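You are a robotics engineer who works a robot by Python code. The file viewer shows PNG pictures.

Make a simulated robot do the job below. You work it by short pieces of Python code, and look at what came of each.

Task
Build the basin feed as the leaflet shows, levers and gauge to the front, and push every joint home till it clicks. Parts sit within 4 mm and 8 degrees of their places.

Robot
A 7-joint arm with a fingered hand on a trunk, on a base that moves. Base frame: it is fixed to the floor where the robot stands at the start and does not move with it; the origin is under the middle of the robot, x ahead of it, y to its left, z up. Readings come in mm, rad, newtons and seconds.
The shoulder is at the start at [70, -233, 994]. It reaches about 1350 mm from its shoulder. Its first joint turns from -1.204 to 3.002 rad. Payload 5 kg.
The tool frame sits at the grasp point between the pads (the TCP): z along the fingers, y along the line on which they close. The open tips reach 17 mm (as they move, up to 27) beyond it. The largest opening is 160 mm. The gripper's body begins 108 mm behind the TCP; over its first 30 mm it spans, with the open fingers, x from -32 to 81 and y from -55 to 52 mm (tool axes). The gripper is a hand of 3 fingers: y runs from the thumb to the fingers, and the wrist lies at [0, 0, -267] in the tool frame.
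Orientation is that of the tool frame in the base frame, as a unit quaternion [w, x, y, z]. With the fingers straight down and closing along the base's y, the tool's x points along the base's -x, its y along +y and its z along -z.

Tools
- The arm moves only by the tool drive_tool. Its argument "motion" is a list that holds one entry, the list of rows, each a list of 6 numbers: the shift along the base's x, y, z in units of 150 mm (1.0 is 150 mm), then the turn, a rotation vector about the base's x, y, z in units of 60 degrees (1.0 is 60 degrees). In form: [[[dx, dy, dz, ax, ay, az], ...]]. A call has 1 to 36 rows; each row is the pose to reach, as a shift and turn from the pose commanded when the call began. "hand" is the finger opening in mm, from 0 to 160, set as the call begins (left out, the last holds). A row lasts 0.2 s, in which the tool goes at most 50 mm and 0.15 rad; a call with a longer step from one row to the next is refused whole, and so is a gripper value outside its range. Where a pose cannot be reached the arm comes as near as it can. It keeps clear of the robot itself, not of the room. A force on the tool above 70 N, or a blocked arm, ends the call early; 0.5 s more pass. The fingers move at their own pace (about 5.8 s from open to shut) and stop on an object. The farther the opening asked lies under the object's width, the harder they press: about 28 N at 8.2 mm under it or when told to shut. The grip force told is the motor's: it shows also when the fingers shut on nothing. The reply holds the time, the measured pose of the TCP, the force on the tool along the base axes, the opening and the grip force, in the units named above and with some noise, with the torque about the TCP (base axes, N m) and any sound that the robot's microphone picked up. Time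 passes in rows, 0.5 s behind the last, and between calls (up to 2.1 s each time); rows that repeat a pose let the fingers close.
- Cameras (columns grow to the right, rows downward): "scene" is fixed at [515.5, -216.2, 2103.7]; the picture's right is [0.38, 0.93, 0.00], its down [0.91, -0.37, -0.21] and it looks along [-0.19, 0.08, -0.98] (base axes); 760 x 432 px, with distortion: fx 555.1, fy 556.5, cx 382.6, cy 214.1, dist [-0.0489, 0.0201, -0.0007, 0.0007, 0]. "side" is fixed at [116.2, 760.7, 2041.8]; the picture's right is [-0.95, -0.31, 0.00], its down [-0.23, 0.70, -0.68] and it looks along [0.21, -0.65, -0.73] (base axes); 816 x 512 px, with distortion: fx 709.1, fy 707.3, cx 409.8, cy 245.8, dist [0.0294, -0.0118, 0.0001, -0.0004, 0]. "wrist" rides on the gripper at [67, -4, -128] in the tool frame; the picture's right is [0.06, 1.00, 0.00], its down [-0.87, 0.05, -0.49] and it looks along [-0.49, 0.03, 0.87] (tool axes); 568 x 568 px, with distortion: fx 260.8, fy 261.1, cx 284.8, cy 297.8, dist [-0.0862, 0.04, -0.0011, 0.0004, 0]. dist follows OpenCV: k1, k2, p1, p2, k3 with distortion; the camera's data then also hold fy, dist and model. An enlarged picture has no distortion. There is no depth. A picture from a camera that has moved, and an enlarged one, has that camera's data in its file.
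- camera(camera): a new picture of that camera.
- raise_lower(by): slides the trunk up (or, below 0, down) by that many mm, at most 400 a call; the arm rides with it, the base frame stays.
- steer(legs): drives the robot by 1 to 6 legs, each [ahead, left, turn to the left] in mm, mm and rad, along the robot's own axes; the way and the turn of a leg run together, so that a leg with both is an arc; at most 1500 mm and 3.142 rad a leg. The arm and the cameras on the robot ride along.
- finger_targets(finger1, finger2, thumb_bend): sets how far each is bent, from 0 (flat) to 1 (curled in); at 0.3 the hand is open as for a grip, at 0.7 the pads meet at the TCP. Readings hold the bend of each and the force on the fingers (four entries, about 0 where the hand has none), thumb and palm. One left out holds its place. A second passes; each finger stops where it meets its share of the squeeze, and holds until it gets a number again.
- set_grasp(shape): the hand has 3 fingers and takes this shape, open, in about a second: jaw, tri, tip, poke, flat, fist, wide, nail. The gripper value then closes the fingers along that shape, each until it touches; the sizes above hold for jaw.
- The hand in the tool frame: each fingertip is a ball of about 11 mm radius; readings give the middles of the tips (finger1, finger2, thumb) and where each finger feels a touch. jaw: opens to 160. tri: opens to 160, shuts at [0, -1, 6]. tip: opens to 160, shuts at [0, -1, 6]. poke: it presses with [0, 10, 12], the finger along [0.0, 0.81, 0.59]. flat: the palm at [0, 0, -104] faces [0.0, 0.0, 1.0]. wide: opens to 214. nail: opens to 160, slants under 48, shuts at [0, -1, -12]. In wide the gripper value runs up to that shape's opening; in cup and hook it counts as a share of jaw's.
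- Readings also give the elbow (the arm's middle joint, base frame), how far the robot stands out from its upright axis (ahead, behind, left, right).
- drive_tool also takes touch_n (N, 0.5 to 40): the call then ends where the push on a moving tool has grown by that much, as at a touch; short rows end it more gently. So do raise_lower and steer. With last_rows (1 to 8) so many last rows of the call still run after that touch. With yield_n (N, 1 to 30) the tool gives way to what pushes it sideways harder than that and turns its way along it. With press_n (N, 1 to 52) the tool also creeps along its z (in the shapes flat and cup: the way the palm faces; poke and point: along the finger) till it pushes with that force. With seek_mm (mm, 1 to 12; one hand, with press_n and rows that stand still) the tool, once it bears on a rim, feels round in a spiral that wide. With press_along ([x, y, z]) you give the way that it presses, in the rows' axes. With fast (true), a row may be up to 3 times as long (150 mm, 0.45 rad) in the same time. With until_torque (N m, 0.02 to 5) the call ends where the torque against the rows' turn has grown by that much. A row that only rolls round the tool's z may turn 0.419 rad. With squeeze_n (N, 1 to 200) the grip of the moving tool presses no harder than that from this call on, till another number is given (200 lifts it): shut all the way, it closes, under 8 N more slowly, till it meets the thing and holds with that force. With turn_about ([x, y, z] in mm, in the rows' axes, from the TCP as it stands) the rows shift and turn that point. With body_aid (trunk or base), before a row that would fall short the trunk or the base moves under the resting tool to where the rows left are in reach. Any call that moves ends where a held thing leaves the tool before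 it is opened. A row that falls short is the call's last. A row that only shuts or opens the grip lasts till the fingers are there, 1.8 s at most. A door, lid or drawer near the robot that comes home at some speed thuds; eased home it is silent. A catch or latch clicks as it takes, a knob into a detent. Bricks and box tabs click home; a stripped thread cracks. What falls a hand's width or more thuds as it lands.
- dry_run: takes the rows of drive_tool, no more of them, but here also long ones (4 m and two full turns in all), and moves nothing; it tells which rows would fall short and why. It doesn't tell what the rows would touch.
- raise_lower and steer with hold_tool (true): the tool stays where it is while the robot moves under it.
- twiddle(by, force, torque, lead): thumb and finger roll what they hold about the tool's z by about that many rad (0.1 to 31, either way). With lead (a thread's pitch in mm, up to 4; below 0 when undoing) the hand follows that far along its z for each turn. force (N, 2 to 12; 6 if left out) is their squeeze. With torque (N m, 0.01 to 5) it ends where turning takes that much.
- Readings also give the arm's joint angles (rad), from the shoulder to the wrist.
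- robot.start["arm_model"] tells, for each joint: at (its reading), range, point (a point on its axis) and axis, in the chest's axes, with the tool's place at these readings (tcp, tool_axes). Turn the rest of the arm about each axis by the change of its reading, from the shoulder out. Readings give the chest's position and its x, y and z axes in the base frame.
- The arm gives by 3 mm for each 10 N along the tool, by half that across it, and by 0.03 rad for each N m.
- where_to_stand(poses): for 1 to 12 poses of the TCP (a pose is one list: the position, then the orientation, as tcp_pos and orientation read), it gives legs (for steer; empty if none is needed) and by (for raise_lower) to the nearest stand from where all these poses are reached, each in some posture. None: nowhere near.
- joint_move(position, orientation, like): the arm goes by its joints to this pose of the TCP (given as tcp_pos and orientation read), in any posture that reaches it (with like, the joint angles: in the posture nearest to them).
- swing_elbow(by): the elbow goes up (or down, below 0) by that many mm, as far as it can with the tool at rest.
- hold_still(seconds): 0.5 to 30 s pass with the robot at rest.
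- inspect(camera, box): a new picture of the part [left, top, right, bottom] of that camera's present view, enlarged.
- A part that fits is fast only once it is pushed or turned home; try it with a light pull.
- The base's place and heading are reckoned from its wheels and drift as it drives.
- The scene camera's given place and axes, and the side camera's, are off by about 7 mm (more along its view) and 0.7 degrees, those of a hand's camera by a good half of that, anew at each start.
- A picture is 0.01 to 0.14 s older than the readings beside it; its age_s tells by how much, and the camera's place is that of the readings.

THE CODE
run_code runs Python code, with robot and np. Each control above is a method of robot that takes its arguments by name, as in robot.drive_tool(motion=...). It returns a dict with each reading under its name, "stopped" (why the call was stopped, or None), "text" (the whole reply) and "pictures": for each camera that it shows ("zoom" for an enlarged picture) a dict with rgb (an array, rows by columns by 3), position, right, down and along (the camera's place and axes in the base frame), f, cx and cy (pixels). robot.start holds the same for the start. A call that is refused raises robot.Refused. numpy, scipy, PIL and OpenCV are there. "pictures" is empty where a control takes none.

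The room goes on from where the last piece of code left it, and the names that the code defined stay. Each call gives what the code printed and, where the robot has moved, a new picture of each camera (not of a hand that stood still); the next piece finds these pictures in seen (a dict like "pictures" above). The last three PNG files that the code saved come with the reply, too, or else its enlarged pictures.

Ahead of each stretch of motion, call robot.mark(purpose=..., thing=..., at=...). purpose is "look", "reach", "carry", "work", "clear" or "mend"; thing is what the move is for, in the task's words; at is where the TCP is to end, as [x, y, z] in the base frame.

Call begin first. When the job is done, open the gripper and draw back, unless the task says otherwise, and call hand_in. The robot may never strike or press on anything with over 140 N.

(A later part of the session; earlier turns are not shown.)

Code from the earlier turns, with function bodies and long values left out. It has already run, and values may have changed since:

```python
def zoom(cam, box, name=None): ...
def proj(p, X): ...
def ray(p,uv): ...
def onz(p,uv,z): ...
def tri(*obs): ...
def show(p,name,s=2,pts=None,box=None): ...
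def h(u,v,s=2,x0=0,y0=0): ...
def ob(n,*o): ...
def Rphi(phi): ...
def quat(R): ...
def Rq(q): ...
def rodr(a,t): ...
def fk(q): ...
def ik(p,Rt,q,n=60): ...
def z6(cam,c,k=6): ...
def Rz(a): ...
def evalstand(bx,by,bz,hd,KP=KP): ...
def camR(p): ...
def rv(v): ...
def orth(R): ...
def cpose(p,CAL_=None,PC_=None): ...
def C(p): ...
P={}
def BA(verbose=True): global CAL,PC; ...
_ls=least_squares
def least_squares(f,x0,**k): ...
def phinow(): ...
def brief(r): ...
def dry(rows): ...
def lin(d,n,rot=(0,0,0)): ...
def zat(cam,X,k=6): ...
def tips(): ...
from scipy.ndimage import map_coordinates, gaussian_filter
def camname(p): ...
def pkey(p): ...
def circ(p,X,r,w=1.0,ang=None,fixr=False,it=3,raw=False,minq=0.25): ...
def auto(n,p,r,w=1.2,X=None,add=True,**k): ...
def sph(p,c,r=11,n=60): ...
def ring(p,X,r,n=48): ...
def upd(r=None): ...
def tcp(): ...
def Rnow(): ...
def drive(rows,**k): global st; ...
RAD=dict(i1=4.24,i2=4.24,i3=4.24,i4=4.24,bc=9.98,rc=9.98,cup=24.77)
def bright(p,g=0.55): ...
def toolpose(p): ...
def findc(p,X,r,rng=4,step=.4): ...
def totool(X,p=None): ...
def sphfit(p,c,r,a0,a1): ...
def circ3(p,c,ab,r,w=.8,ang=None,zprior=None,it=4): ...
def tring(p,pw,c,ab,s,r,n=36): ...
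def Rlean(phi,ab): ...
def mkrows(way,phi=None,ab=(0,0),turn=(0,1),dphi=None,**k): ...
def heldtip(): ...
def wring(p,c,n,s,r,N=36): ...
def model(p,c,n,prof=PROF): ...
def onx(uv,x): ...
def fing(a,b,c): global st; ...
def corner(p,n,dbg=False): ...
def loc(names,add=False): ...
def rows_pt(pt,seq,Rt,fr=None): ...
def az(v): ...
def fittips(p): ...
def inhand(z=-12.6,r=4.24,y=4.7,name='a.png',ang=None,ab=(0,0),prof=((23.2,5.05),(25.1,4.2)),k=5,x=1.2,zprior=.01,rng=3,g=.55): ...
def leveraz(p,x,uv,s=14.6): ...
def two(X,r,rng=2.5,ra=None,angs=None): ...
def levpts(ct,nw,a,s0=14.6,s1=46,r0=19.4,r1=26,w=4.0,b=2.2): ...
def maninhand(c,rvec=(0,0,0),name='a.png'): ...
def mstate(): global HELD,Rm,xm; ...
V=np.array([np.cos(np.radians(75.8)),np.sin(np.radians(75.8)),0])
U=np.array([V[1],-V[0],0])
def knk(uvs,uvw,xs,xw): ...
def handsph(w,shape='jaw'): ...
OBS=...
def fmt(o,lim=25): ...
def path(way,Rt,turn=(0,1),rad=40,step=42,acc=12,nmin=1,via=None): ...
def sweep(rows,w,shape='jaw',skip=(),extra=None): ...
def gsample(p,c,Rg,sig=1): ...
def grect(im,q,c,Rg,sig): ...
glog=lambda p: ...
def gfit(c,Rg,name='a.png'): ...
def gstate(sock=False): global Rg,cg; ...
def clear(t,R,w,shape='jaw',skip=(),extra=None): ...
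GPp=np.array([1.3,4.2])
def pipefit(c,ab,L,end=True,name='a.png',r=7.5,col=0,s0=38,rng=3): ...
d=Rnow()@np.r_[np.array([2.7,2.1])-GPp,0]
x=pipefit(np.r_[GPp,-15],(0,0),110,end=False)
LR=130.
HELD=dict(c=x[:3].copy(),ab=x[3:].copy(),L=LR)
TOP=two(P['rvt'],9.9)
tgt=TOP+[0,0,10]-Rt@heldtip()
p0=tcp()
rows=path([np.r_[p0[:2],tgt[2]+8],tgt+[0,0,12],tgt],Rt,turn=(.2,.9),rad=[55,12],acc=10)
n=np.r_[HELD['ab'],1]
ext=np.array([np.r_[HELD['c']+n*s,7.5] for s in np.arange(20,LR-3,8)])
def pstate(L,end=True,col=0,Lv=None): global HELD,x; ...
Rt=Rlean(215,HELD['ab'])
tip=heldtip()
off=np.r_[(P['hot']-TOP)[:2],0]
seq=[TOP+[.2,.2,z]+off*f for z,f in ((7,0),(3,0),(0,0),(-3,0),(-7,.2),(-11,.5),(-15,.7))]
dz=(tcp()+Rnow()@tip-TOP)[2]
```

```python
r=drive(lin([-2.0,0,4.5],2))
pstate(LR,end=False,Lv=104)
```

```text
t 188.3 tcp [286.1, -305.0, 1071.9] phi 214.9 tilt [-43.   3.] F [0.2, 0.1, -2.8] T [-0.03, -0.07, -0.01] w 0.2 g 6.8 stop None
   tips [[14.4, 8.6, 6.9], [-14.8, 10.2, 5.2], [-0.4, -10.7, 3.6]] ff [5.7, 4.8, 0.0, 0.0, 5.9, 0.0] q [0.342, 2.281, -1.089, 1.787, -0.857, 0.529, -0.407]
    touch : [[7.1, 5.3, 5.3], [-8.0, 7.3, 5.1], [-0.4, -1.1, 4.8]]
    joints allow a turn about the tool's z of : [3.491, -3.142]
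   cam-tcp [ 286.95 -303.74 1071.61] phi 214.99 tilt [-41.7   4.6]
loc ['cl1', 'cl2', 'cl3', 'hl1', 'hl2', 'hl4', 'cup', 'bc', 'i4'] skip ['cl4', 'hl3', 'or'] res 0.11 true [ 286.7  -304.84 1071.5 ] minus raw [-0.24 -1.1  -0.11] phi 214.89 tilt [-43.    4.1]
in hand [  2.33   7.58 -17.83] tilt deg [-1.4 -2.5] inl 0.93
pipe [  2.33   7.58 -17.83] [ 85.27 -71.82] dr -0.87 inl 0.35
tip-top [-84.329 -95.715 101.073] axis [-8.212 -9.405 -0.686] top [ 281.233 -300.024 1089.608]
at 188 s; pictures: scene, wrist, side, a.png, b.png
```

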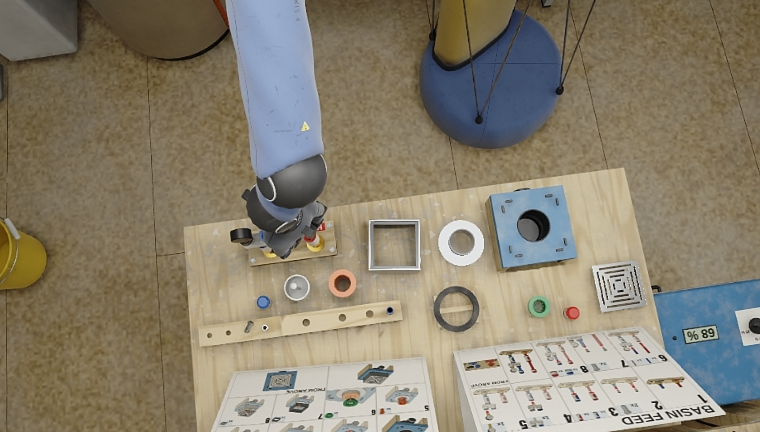

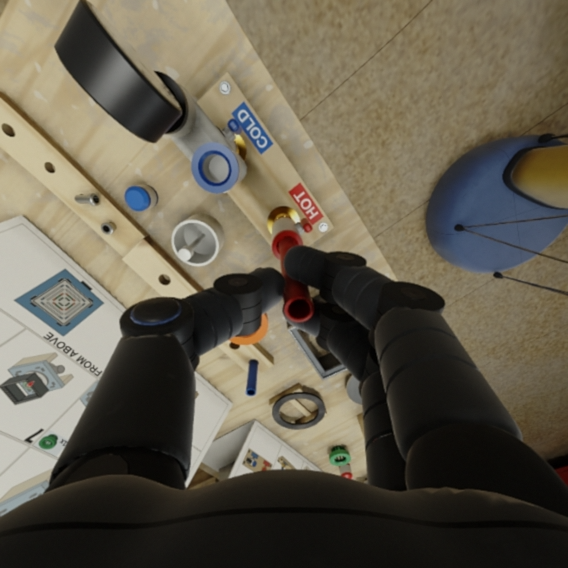

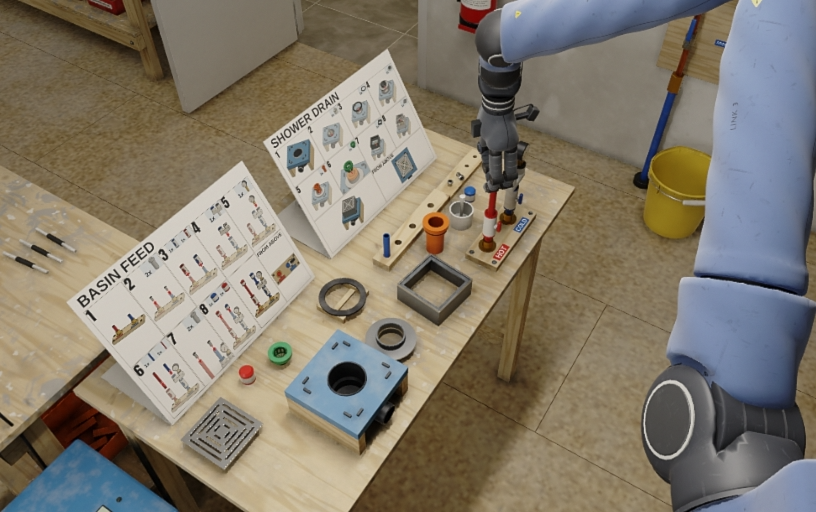

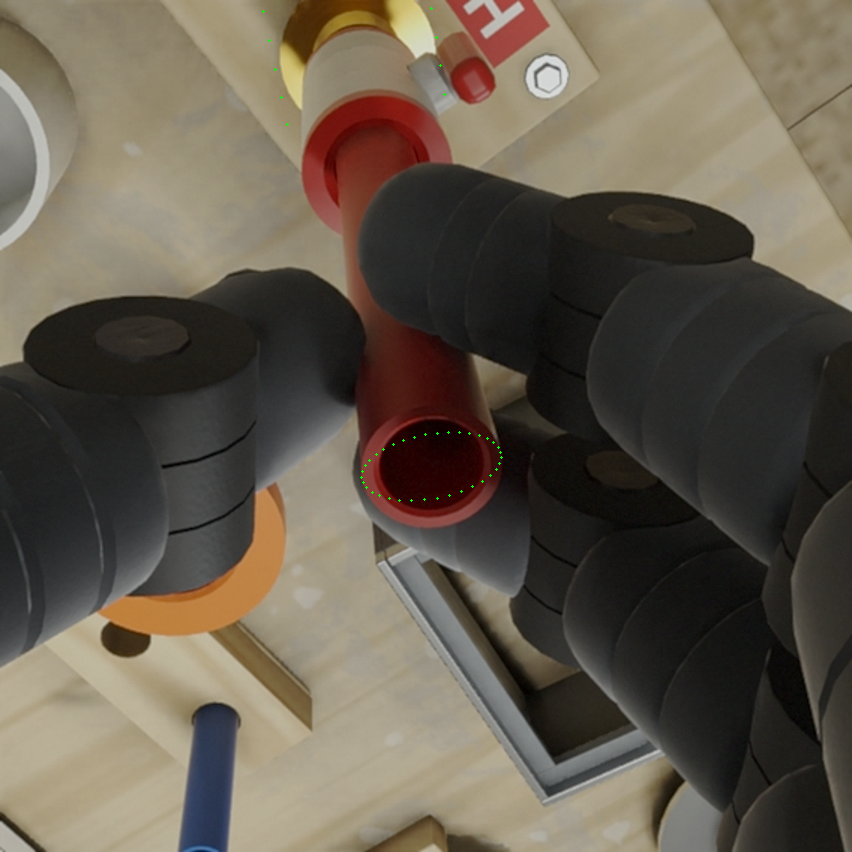

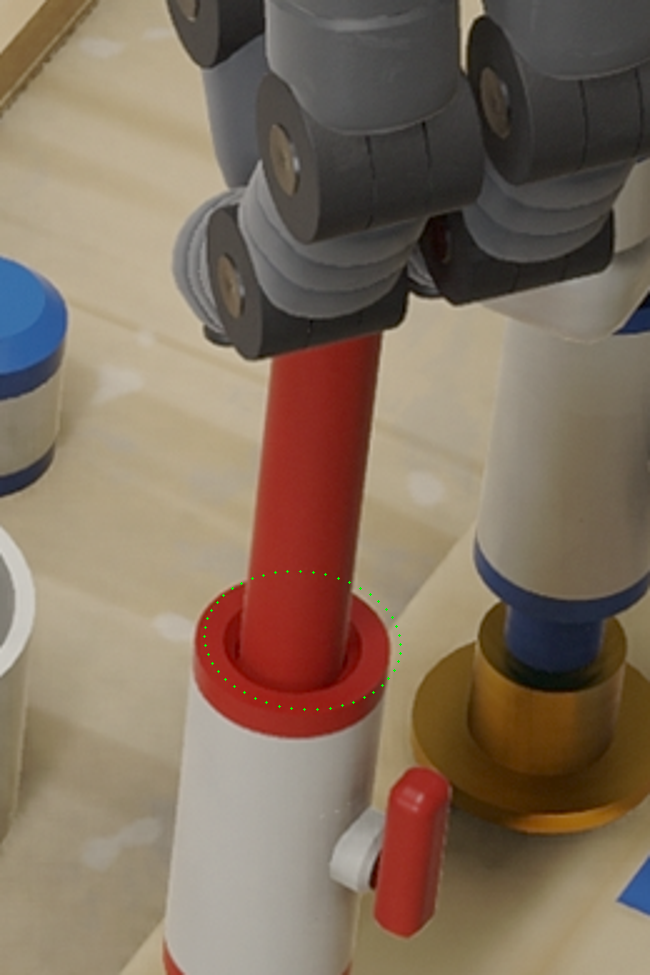

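```python
robot.mark(purpose='clear',thing='red pipe',at=[float(v) for v in tcp()+[0,0,52]])
y_=Rnow()[:,1]*3; y_[2]=0; o_=np.array([0,-1.5,0])
r=drive([np.r_[(o_+y_*f+[0,0,s])/150,0,0,0] for f,s in ((0,-1),(.3,-1),(1,3),(1,16),(1,36),(1,52))],hand=24)
RAD.pop('rvt',None)
loc(['cl','hl','cup','bc','i4','or'])
def ptop(X,r=5.55,z=None):
    X=np.array(X,float); c=totool(X); n=Rnow().T@[0,0,-1.]
    x,p=inhand(z=c[2],r=r,y=c[1],x=c[0],ab=n[:2]/n[2],k=6,name=None,rng=5,zprior=.03); Y=tcp()+Rnow()@x[:3]
    Z=onz(C(p),proj(C(p),Y)[0],z or X[2]); print('top',Y.round(2),'on z',Z.round(2),'axis',(Rnow()@np.r_[x[3:],1]).round(3)); return Z
P['rpt']=ptop([281.3,-301,1089.5]); print(P['rpt']-P['hot'])
OBS['rpt']=(P['rpt'],7.5)
print(two(P['bp'],5.55)); print(two(P['mb'],9.9))
Rt=Rphi(227); tg=P['bp']-Rt@np.r_[1.5,5.0,-3]
rows=path([tcp()+[70,30,4],tg+[0,0,100],tg],Rt,turn=(0.03,.8),rad=[45,55],acc=11); sweep(rows,24)
for ph in (215,221,227,233):
  for dz in (-3,-6): print(ph,dz,[fmt(clear(np.r_[P['mb'][:2],1089.5]-Rphi(ph)@[1.5,6.5,dz],Rphi(ph),w)) for w in (0,22)])
```

```text
t 189.9 tcp [284.3, -304.3, 1125.4] phi 214.9 tilt [-43.   3.] F [-0.1, 0.0, 0.3] T [0.02, 0.04, 0.0] w 24.3 g 0.1 stop None
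   tips [[15.1, 22.8, 6.5], [-16.1, 23.0, 6.0], [-0.4, -24.4, 4.8]] ff [0.1, 0.0, 0.1, 0.1, 0.0, 0.1] q [0.333, 2.344, -1.051, 1.78, -0.892, 0.599, -0.429]
    joints allow a turn about the tool's z of : [3.491, -2.967]
   cam-tcp [ 285.21 -304.11 1124.98] phi 214.89 tilt [-42.5   4.7]
loc ['cl1', 'cl2', 'cl3', 'hl1', 'hl2', 'hl4', 'cup', 'bc', 'i4'] skip ['cl4', 'hl3', 'or'] res 0.11 true [ 284.35 -304.11 1125.49] minus raw [-0.86 -0.01  0.51] phi 214.91 tilt [-42.6   3.9]
in hand [ 0.29  4.99 34.8 ] tilt deg [-1.6 -2.8] inl 1.00
top [ 279.78 -300.04 1090.87] on z [ 280.15 -299.65 1089.5 ] axis [ 0.008 -0.02  -1.001]
[ -1.189   2.107 157.791]
   scene [ 483.39 -203.18  940.9 ] r 5.90 inl 0.79
   side [ 483.42 -203.21  940.9 ] r 5.54 inl 0.99
  two [ 483.4  -203.18  940.94] [0.0, 0.0]
[ 483.396 -203.181  940.942]
   scene [ 258.86 -375.58 1031.1 ] r 9.89 inl 0.44
   side [ 260.52 -376.57 1031.1 ] r 9.88 inl 0.52
  two [ 259.8  -375.12 1032.72] [0.6, 0.6]
[ 259.797 -375.12  1032.721]
12 rows, clearances {'bp': 4.7, 'rpt': 18.7}
215 -3 [{'gauge': 0.9}, {'gauge': 1.7}]
215 -6 [{'gauge': -0.1}, {'gauge': 1.3}]
221 -3 [{'gauge': 2.7}, {'gauge': 4.4}]
221 -6 [{'gauge': 1.8}, {'gauge': 3.9}]
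227 -3 [{'gauge': 2.1}, {'gauge': 7.1}]
227 -6 [{'gauge': 1.2}, {'gauge': 6.5}]
233 -3 [{'gauge': 1.2}, {'gauge': 7.7}]
233 -6 [{'gauge': 0.3}, {'gauge': 6.9}]
at 190 s; pictures: scene, wrist, side, 1082_zoom.png, 1083_zoom.png, 1084_zoom.png
```

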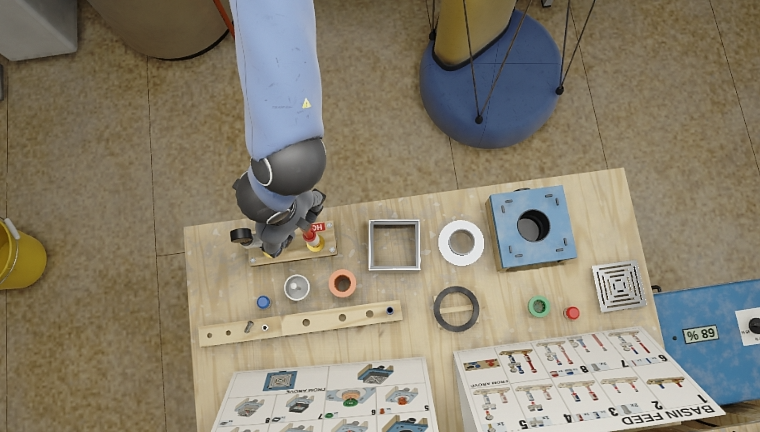

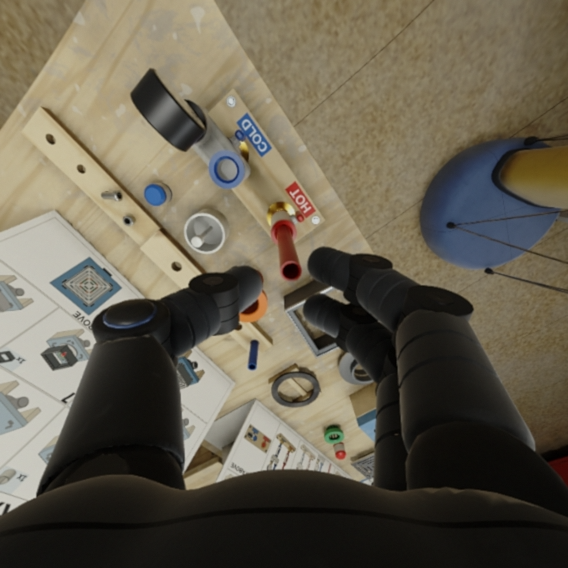

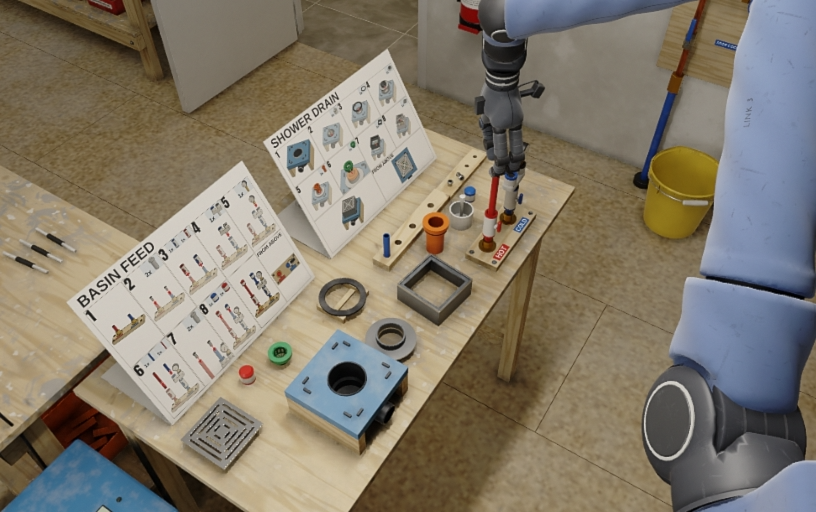

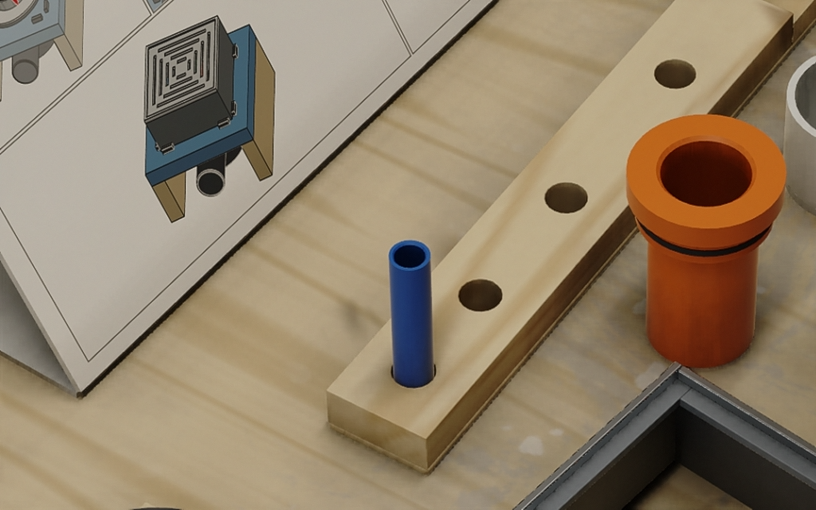

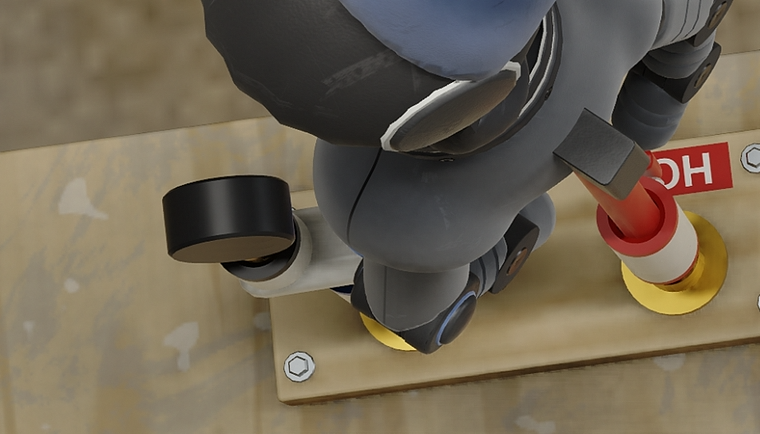

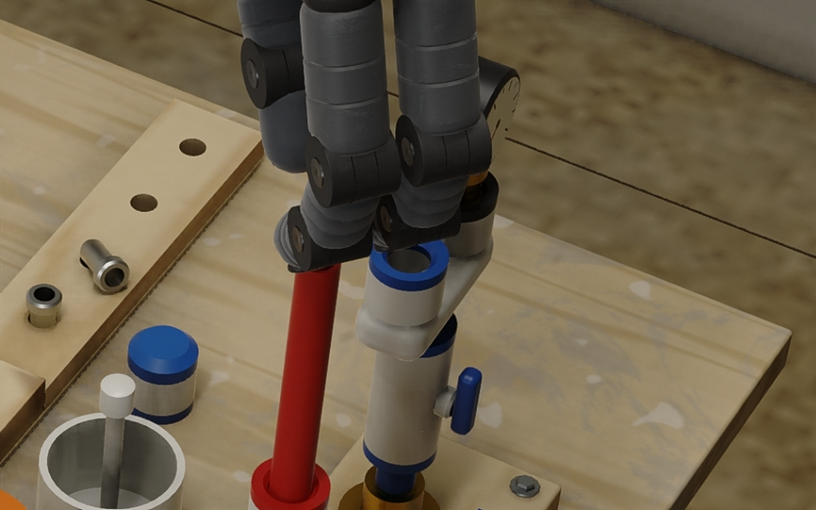

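```python
for ph in (100,106,112,218,222,226,230,345):
  for dz in (1.5,-1): print(ph,dz,[fmt(clear(np.r_[P['mb'][:2],1089.5]-Rphi(ph)@[1.5,6.5,dz],Rphi(ph),w)) for w in (0,22)])
pw=zat('wrist',P['mb'],4); Y=circ(pw,findc(pw,P['mb'],9.9),9.9,.7); print(Y[:4])
```

```text
100 1.5 [{'gauge': 3.1}, {'gauge': 9.0}]
100 -1 [{'gauge': 2.0}, {'gauge': 8.1}]
106 1.5 [{'gauge': 4.0}, {'gauge': 8.4}]
106 -1 [{'gauge': 3.0}, {'gauge': 7.7}]
112 1.5 [{'gauge': 4.2}, {'gauge': 5.7}]
112 -1 [{'gauge': 3.2}, {'gauge': 5.0}]
218 1.5 [{'gauge': 3.6}, {'gauge': 4.2}]
218 -1 [{'gauge': 2.5}, {'gauge': 3.5}]
222 1.5 [{'gauge': 4.7}, {'gauge': 6.0}]
222 -1 [{'gauge': 3.7}, {'gauge': 5.3}]
226 1.5 [{'gauge': 4.1}, {'gauge': 7.8}]
226 -1 [{'gauge': 3.1}, {'gauge': 7.1}]
230 1.5 [{'gauge': 3.5}, {'gauge': 9.6}]
230 -1 [{'gauge': 2.4}, {'gauge': 8.9}]
345 1.5 [{'gauge': 2.8}, {'gauge': -0.4, 'rpt': 22.4}]
345 -1 [{'gauge': 0.7}, {'gauge': -2.2, 'rpt': 20.9}]
(array([ 260.632, -376.449, 1031.1  ]), np.float64(9.905548941278385), 0.015048033218531157, 1.0)
at 190 s; pictures: 1087_zoom.png
```

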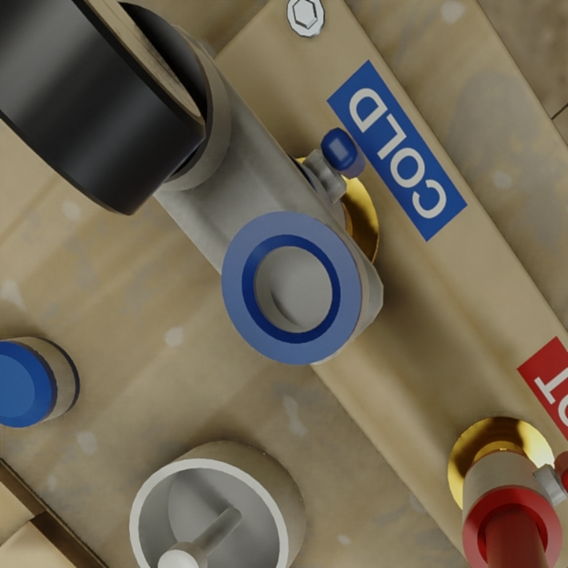

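```python
GPp=np.array([1.5,5.2]); Rt=Rphi(223); tg=P['bp']-Rt@np.r_[GPp,1.5]
rows=path([tcp()+[70,30,4],tg+[0,0,100],tg],Rt,turn=(0.03,.8),rad=[45,55],acc=11); sweep(rows,24)
robot.mark(purpose='reach',thing='blue pipe',at=[float(v) for v in tg])
r=drive(rows)
loc(['or'])
c=totool(P['bp']); print('pipe in tool',c)
x,p=inhand(z=c[2],r=5.55,y=c[1],x=c[0],prof=((0,7.5),(62.3,7.5)),k=4,g=.7,zprior=.1)
print(two(P['rpt'],5.55)); print(two(P['mb'],9.9))
```

```text
12 rows, clearances {'bp': 4.5, 'rpt': 18.8}
t 192.7 tcp [489.1, -205.6, 941.8] phi 223.1 tilt [-9.  5.] F [-0.5, 0.5, -0.1] T [0.0, -0.01, 0.01] w 24.3 g 0.1 stop None
   tips [[15.1, 22.8, 6.5], [-16.1, 23.0, 6.0], [-0.4, -24.4, 4.8]] ff [0.0, 0.1, 0.0, 0.0, 0.0, 0.0] q [-0.112, 1.988, -0.55, 1.621, -0.887, 0.38, -0.353]
    joints allow a turn about the tool's z of : [3.491, -3.316]
   cam-tcp [ 489.18 -205.97  941.02] phi 223.13 tilt [-5.6  1.6]
loc ['or'] skip [] res 0.00 true [ 488.65 -205.47  941.13] minus raw [-0.53  0.5   0.11] phi 223.13 tilt [-5.9  1.8]
pipe in tool [2.262 5.254 0.27 ]
in hand [ 2.66  5.08 -0.73] tilt deg [-0.4 -0.6] inl 0.95
   scene [ 280.69 -299.87 1089.5 ] r 5.68 inl 0.94
   side [ 280.23 -298.93 1089.5 ] r 5.60 inl 1.00
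  two [ 280.43 -299.97 1088.55] [0.0, 0.0]
[ 280.429 -299.965 1088.549]
   scene [ 260.76 -376.71 1031.1 ] r 9.91 inl 1.00
   side [ 260.55 -376.72 1031.1 ] r 9.97 inl 0.73
  two [ 260.65 -376.76 1031.  ] [0.1, 0.1]
[ 260.648 -376.764 1031.004]
at 193 s; pictures: scene, wrist, side, a.png
```

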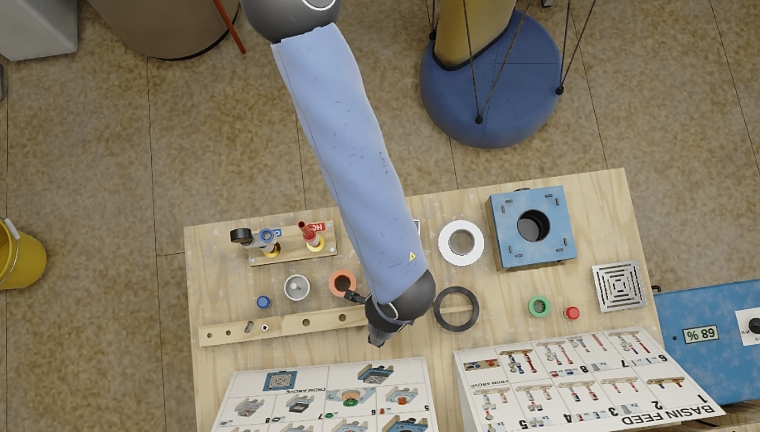

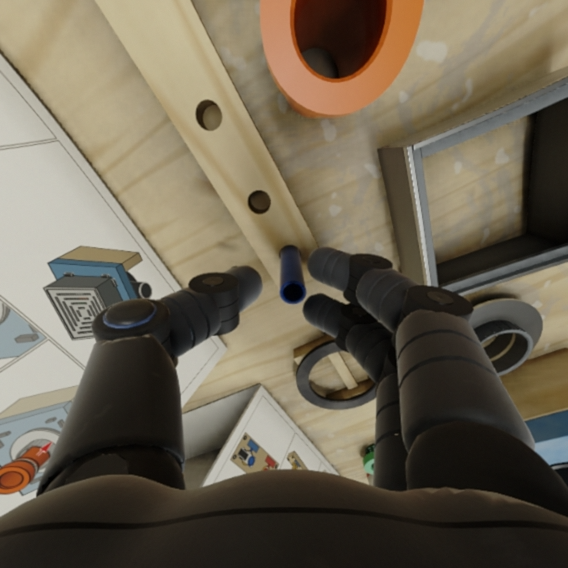

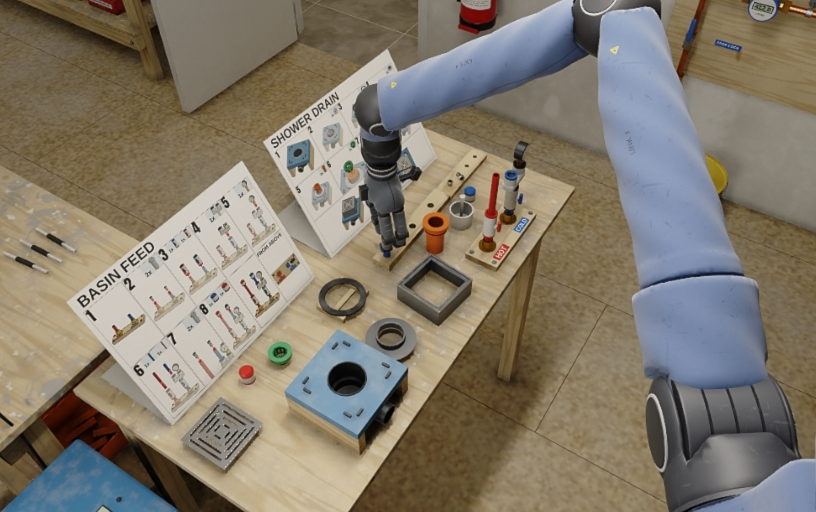

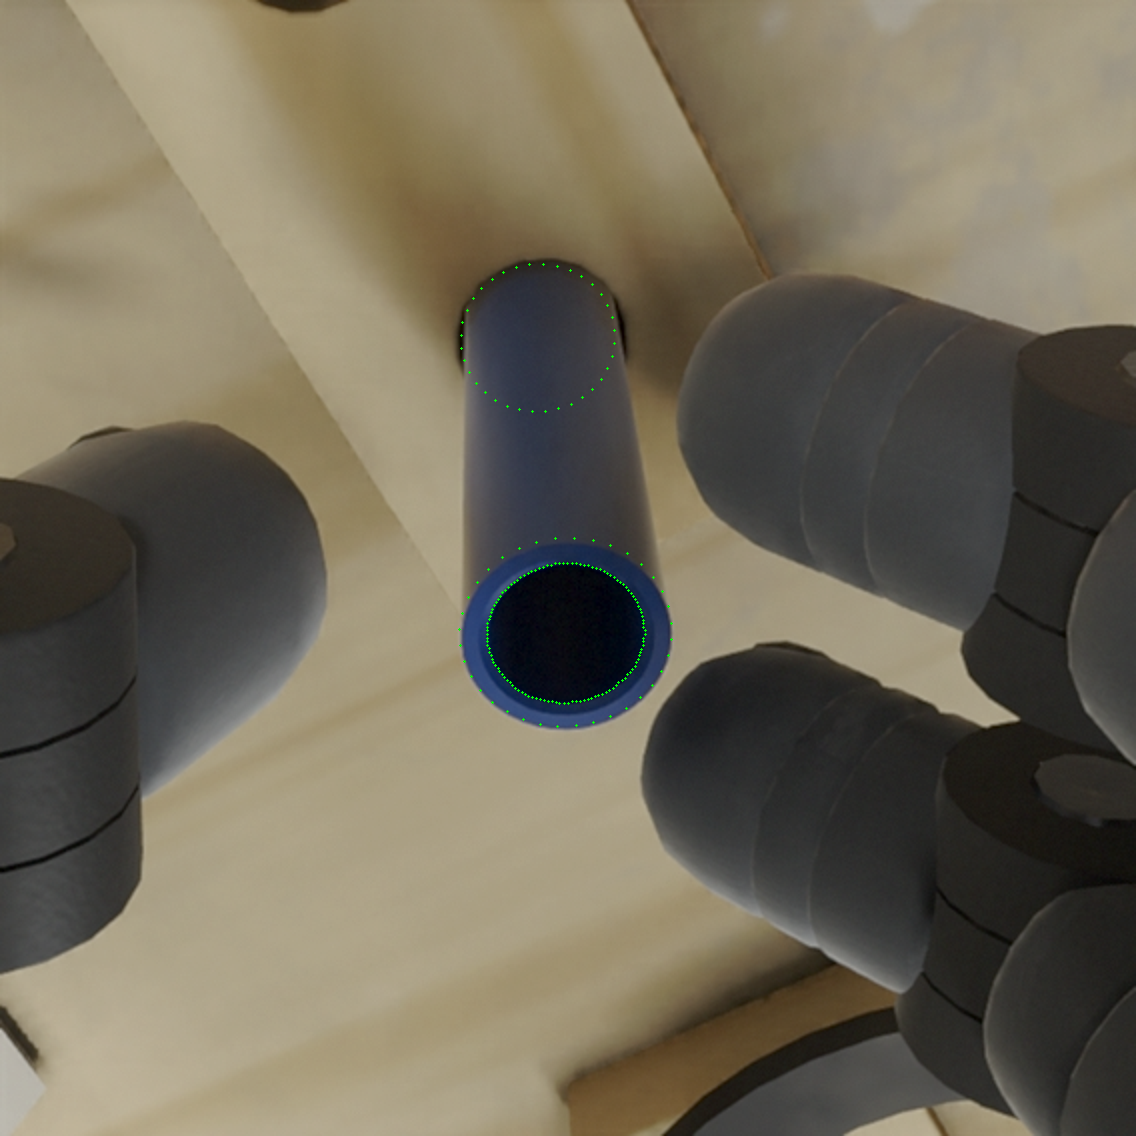

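```python
P['rpt']=np.array([280.43,-299.97,1088.55]); OBS['rpt']=(P['rpt']+[0,0,.7],7.5); P['mb']=np.array([260.65,-376.7,1031.05])
d=Rnow()@np.array([.8,0,-1.2])
r=drive([np.r_[d/150,0,0,0]]*4,hand=2.5,squeeze_n=7)
loc(['or'])
x,p=inhand(z=.5,r=5.55,y=5.8,x=1.8,prof=((0,7.5),(62.3,7.5)),k=4,g=.7,zprior=.1)
```

```text
t 193.9 tcp [489.2, -206.6, 942.1] phi 223.1 tilt [-7.  6.] F [-0.8, 0.5, 0.2] T [-0.01, 0.04, -0.04] w 0.0 g 7.3 stop None
   tips [[14.8, 12.3, 6.8], [-15.0, 11.3, 6.9], [-0.4, -13.0, 5.1]] ff [1.7, 0.8, 0.0, 0.0, 2.0, 0.0] q [-0.11, 1.988, -0.552, 1.621, -0.885, 0.382, -0.353]
    mean force : [0.07, 0.01, 0.2]
    touch : [[7.2, 7.1, 7.2], [-6.0, 8.1, 7.3], [1.4, -2.6, 5.2]]
    joints allow a turn about the tool's z of : [3.491, -3.316]
   cam-tcp [ 487.62 -206.15  941.94] phi 223.12 tilt [-5.4  1.8]
loc ['or'] skip [] res 0.00 true [ 487.96 -206.13  941.84] minus raw [ 0.33  0.02 -0.1 ] phi 223.12 tilt [-5.2  1.8]
in hand [2.49 4.83 0.44] tilt deg [-1.5 -0.4] inl 0.95
at 194 s; pictures: scene, wrist, side, a.png
```

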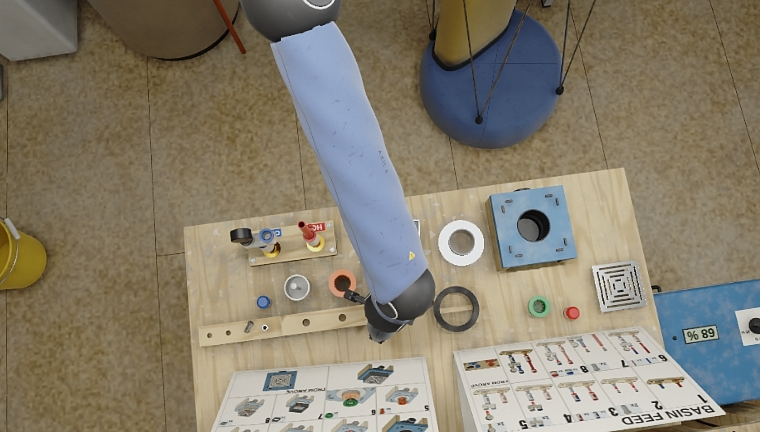

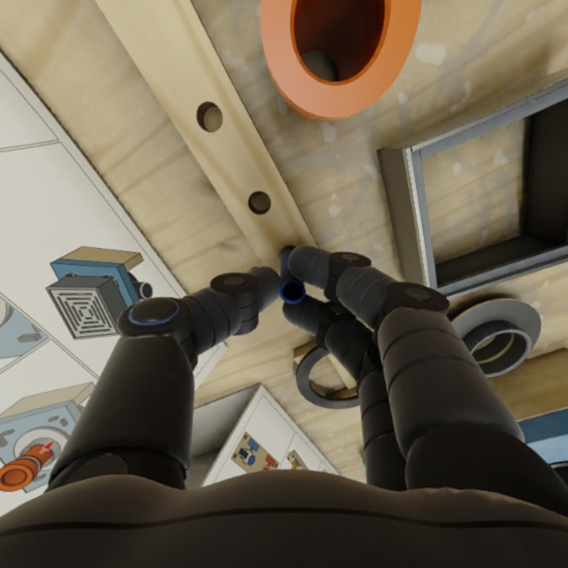

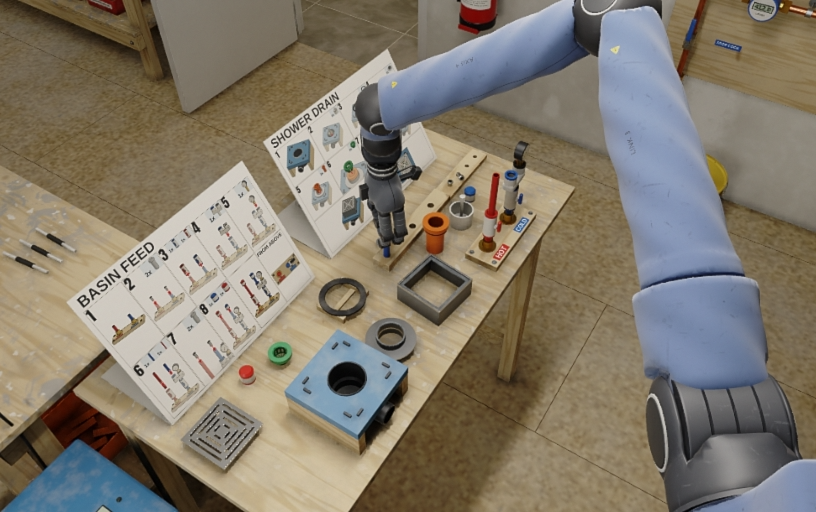

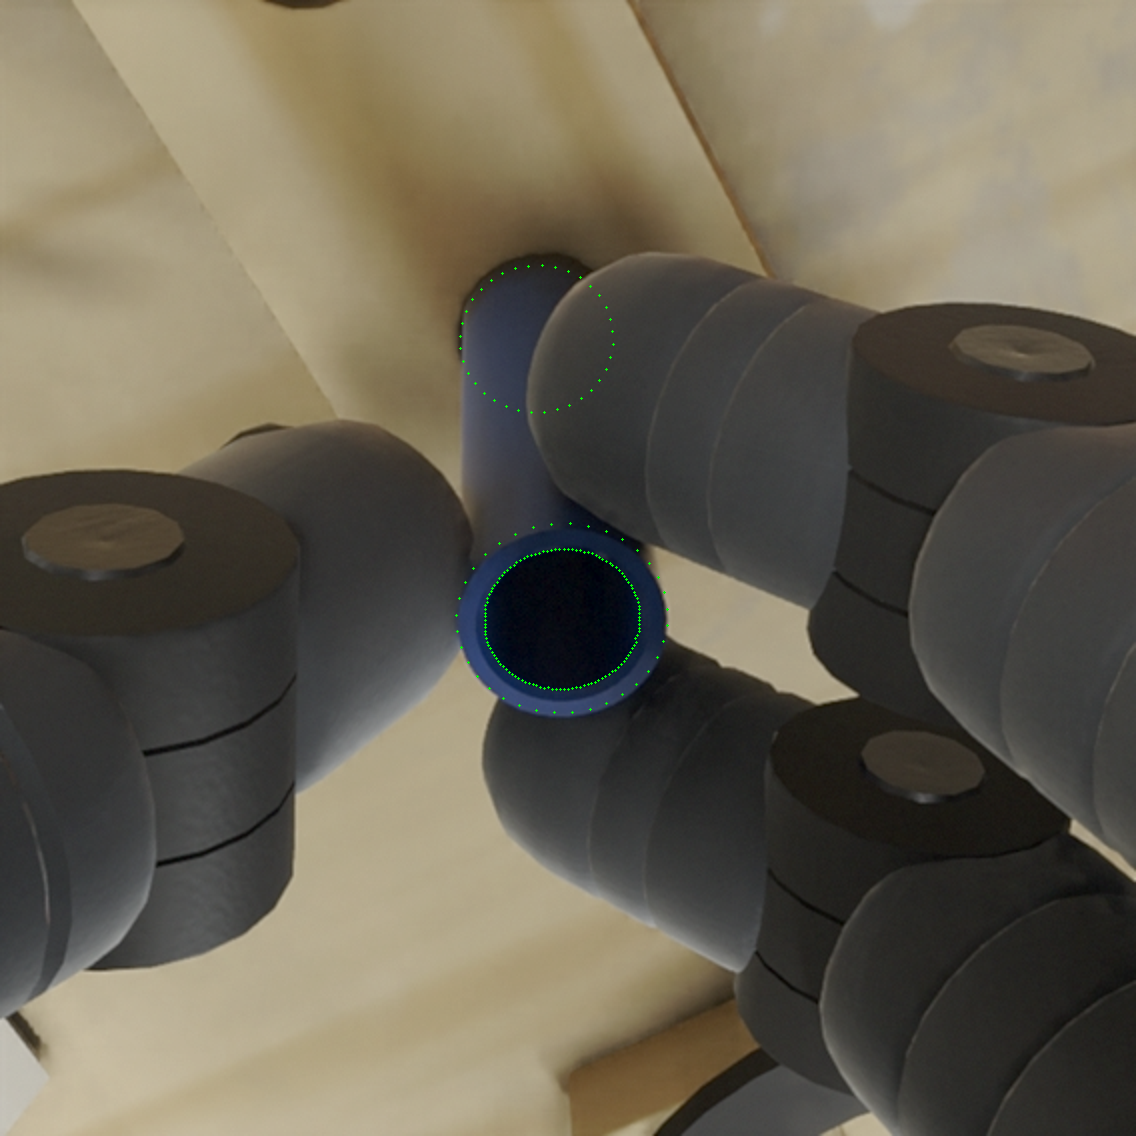

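```python
LB=80.
HELD=dict(c=np.array([2.3,6.2,.3]),ab=np.array([-.025,-.025]),L=LB); TOP=P['mb'].copy()
Rt=Rlean(223,HELD['ab']); tgt=TOP+[0,0,10]-Rt@heldtip(); p0=tcp()
rows=path([p0+[0,0,110],tgt+110*U+[0,0,14],tgt+[0,0,12],tgt],Rt,turn=(.2,.9),rad=[60,60,12],acc=9)
n=np.r_[HELD['ab'],1]; ext=np.array([np.r_[HELD['c']+n*s,7.5] for s in np.arange(20,LB-3,8)])
OBS.pop('bp'); sweep(rows,0,extra=ext); dry(rows)
robot.mark(purpose='carry',thing='blue pipe',at=[float(v) for v in tgt-[0,0,32]])
r=drive(rows)
x=np.r_[HELD['c'],HELD['ab']]
pstate(LB,col=2)
```

```text
15 rows, clearances {'rack': -7.5, 'table': 2.4, 'mb': 6.4, 'gauge': 14.3, 'mk': 23.4}
15 every row is in reach
fingertips at the last pose, as now bent (base frame): [[247.0, -381.0, 1116.0], [270.0, -362.0, 1115.0], [275.0, -390.0, 1117.0]]
t 197.3 tcp [267.4, -379.6, 1123.2] phi 223.2 tilt [-29.   3.] F [-0.1, 0.1, -0.8] T [-0.03, 0.02, 0.0] w 0.0 g 4.9 stop None
   tips [[15.1, 10.3, 5.8], [-14.7, 10.7, 6.3], [-0.5, -11.3, 5.3]] ff [4.3, 1.5, 0.0, 0.1, 4.3, 0.0] q [0.318, 2.323, -1.147, 1.639, -0.843, 0.658, -0.684]
    touch : [[7.7, 6.3, 5.8], [-6.3, 8.0, 5.7], [1.0, -1.0, 5.2]]
    joints allow a turn about the tool's z of : [3.84, -3.316]
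   cam-tcp [ 267.71 -380.06 1123.62] phi 223.05 tilt [-30.1   3.1]
loc ['cl1', 'cl2', 'cl4', 'hl1', 'hl4', 'bc', 'i4'] skip ['cl3', 'hl2', 'hl3', 'cup', 'or'] res 0.10 true [ 266.9  -379.54 1122.89] minus raw [-0.8   0.52 -0.73] phi 223.08 tilt [-30.3   1.5]
in hand [2.41 6.64 0.1 ] tilt deg [-2.3 -2.3] inl 0.69
pipe [2.41 6.64 0.1 ] [-1.81 -1.27] dr 0.57 inl 0.61
tip-top [ 0.594  0.907 11.938] axis [ 0.008  0.007 -1.001] top [ 260.61  -376.34  1122.983]
at 197 s; pictures: scene, wrist, side, a.png, b.png
```

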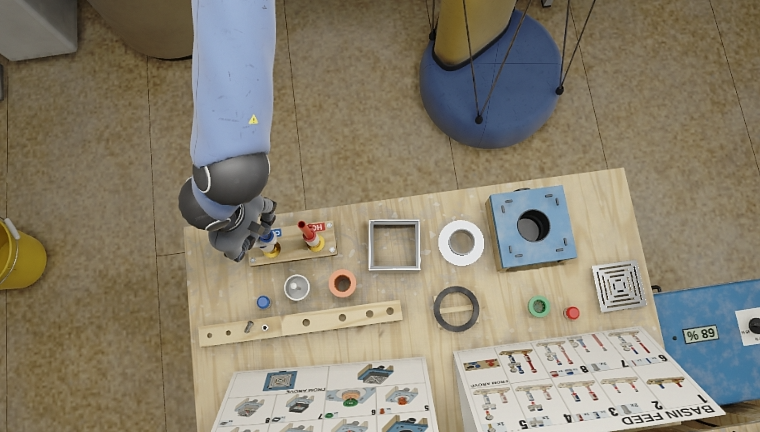

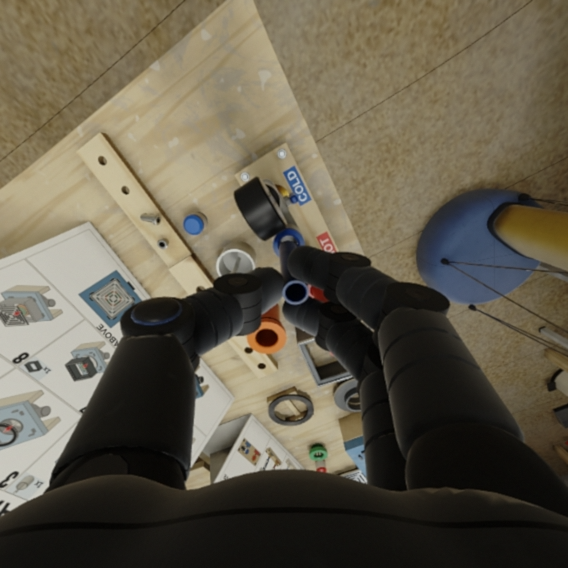

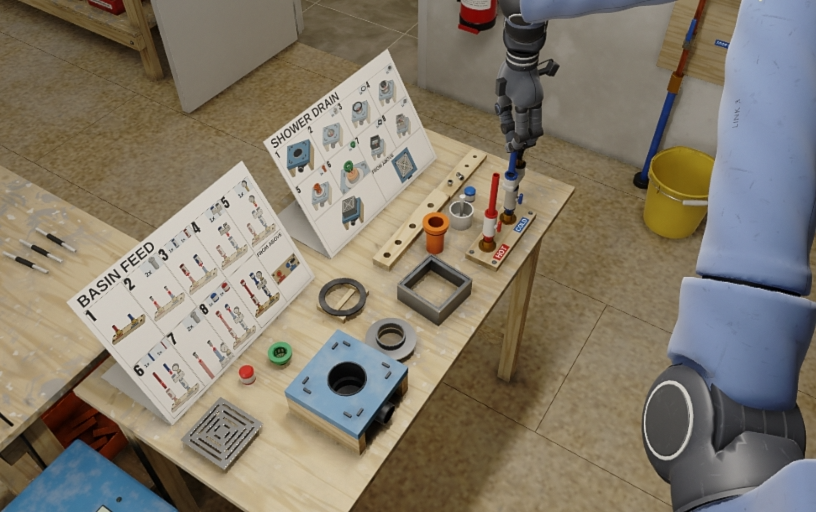

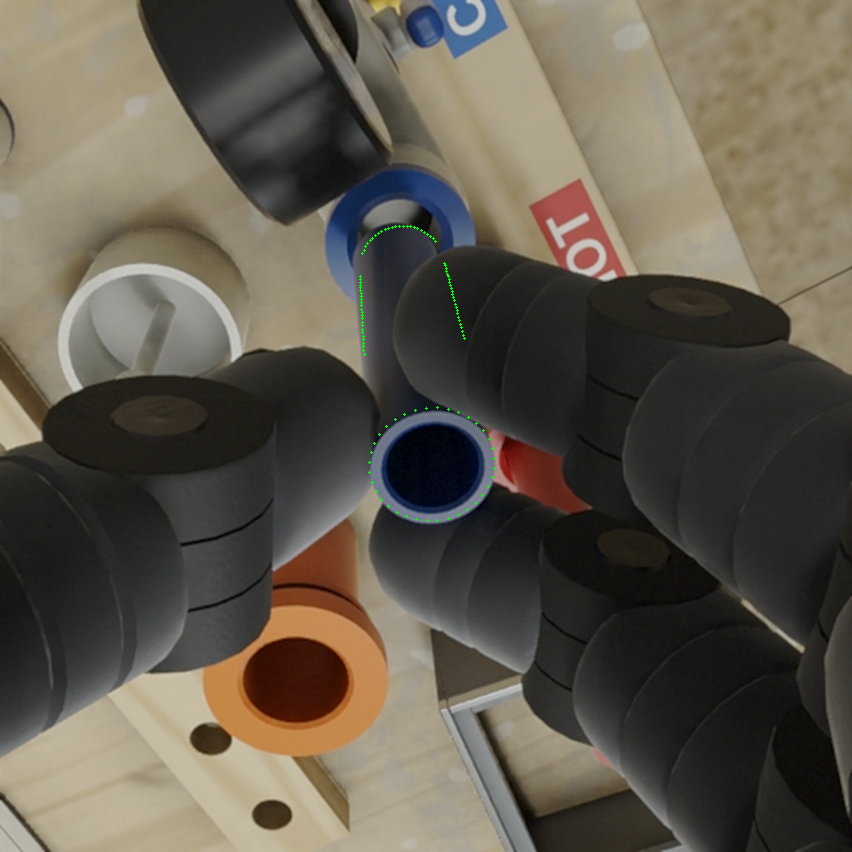

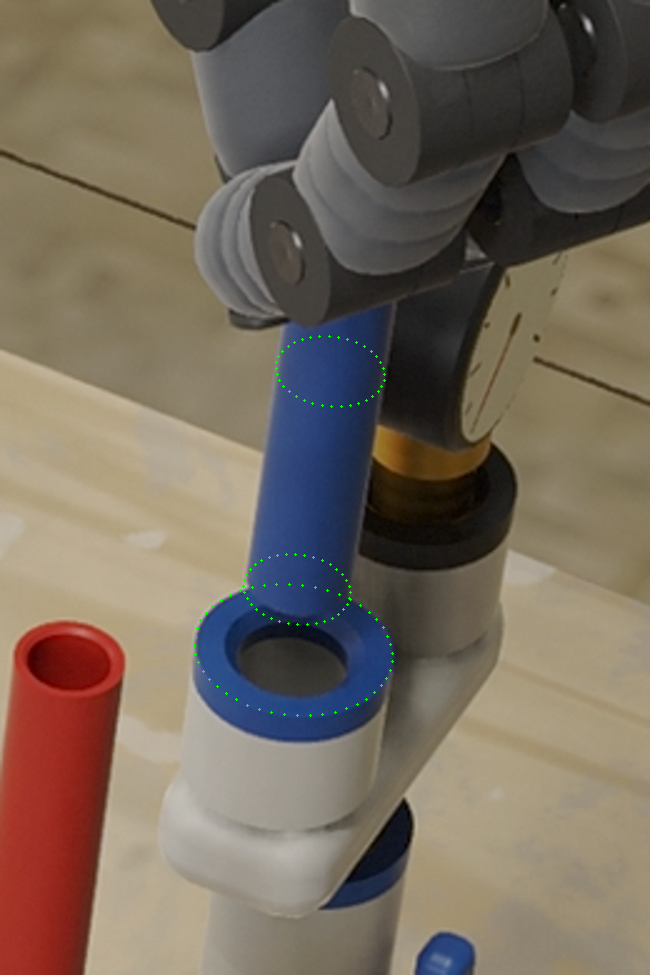

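```python
LB=79.4; HELD['L']=LB; HELD['ab']=np.tan(np.radians([-1.5,-1.6]))
Rt=Rlean(223,HELD['ab']); tip=heldtip(); MBI=np.r_[P['cold'][:2],1031.4]+21*V
robot.mark(purpose='work',thing='blue pipe',at=[float(v) for v in TOP+[0,0,-22]-Rt@tip])
off=np.r_[(MBI-TOP)[:2],0]
seq=[TOP+[0,0,z]+off*f for z,f in ((8,0),(4,0),(0,0),(-3,0),(-7,.1),(-11,.3),(-15,.5))]
r=drive(rows_pt(tip,seq,Rt,fr=[.6,1]),touch_n=5,squeeze_n=8)
dz=(tcp()+Rnow()@tip-TOP)[2]; print(dz)
if dz<-11: r=drive(lin([0,0,-16],7),touch_n=12)
def tstate(r=5.55,prof=((0,7.5),(57,7.5))):
    global x
    loc(['cl','hl','cup','bc','i4','or'])
    x,p=inhand(z=x[2],r=r,y=x[1],x=x[0],ab=x[3:],prof=prof,k=4,g=.6,zprior=.02); print('top',tcp()+Rnow()@x[:3])
    ps=zat('side',tcp()-[0,0,25],6); show(bright(ps,.6),'b.png',2.5,box=(260,60,560,450))
x[3:]=HELD['ab']; tstate(); print(MBI)
```

```text
t 199.1 tcp [266.9, -381.2, 1094.7] phi 222.5 tilt [-40.  10.] F [-0.2, 0.2, -0.9] T [0.01, 0.03, -0.01] w 0.0 g 5.4 stop None
   tips [[15.1, 10.3, 5.8], [-14.7, 10.7, 6.3], [-0.5, -11.3, 5.3]] ff [4.2, 1.7, 0.0, 0.0, 4.6, 0.0] q [0.318, 2.288, -1.161, 1.635, -0.833, 0.634, -0.67]
    touch : [[7.8, 7.1, 6.2], [-6.4, 7.4, 6.5], [0.8, -0.9, 5.4]]
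    joints allow a turn about the tool's z of : [3.84, -3.316]
   cam-tcp [ 268.11 -380.66 1094.03] phi 222.67 tilt [-40.4   6.2]
-16.239006600067228
t 201.2 tcp [267.9, -381.7, 1086.6] phi 222.6 tilt [-41.   6.] F [-0.5, -0.4, 4.3] T [-0.01, 0.01, -0.01] w 0.0 g 8.1 stop stopped in row 7: the force on the tool changed by as much as was asked; the commanded pose now lies on the row's line, as far along as the tool got
   tips [[14.5, 10.4, 6.4], [-15.5, 9.0, 5.3], [0.2, -9.3, 4.1]] ff [7.9, 5.9, 0.1, 0.0, 7.4, 0.0] q [0.318, 2.276, -1.166, 1.632, -0.827, 0.625, -0.668]
    touch : [[7.9, 8.0, 5.5], [-6.5, 6.4, 6.4], [1.3, 0.3, 4.4]]
    joints allow a turn about the tool's z of : [3.84, -3.316]
    heard : snap
    stopped in row 7 : the force on the tool changed by as much as was asked; the commanded pose now lies on the row's line, as far along as the tool got
   cam-tcp [ 268.89 -380.75 1086.65] phi 222.66 tilt [-40.6   8.7]
loc ['cl1', 'cl2', 'cl4', 'hl1', 'bc', 'i4', 'or'] skip ['cl3', 'hl2', 'hl3', 'hl4', 'cup'] res 0.09 true [ 268.2  -381.09 1086.59] minus raw [-0.69 -0.33 -0.06] phi 222.62 tilt [-41.3   4.7]
in hand [ 2.27  8.01 -2.99] tilt deg [-1.2 -2.2] inl 0.97
top [ 261.238 -376.742 1089.89 ]
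[ 262.082 -378.171 1031.4  ]
at 201 s; pictures: scene, wrist, side, a.png, b.png
```

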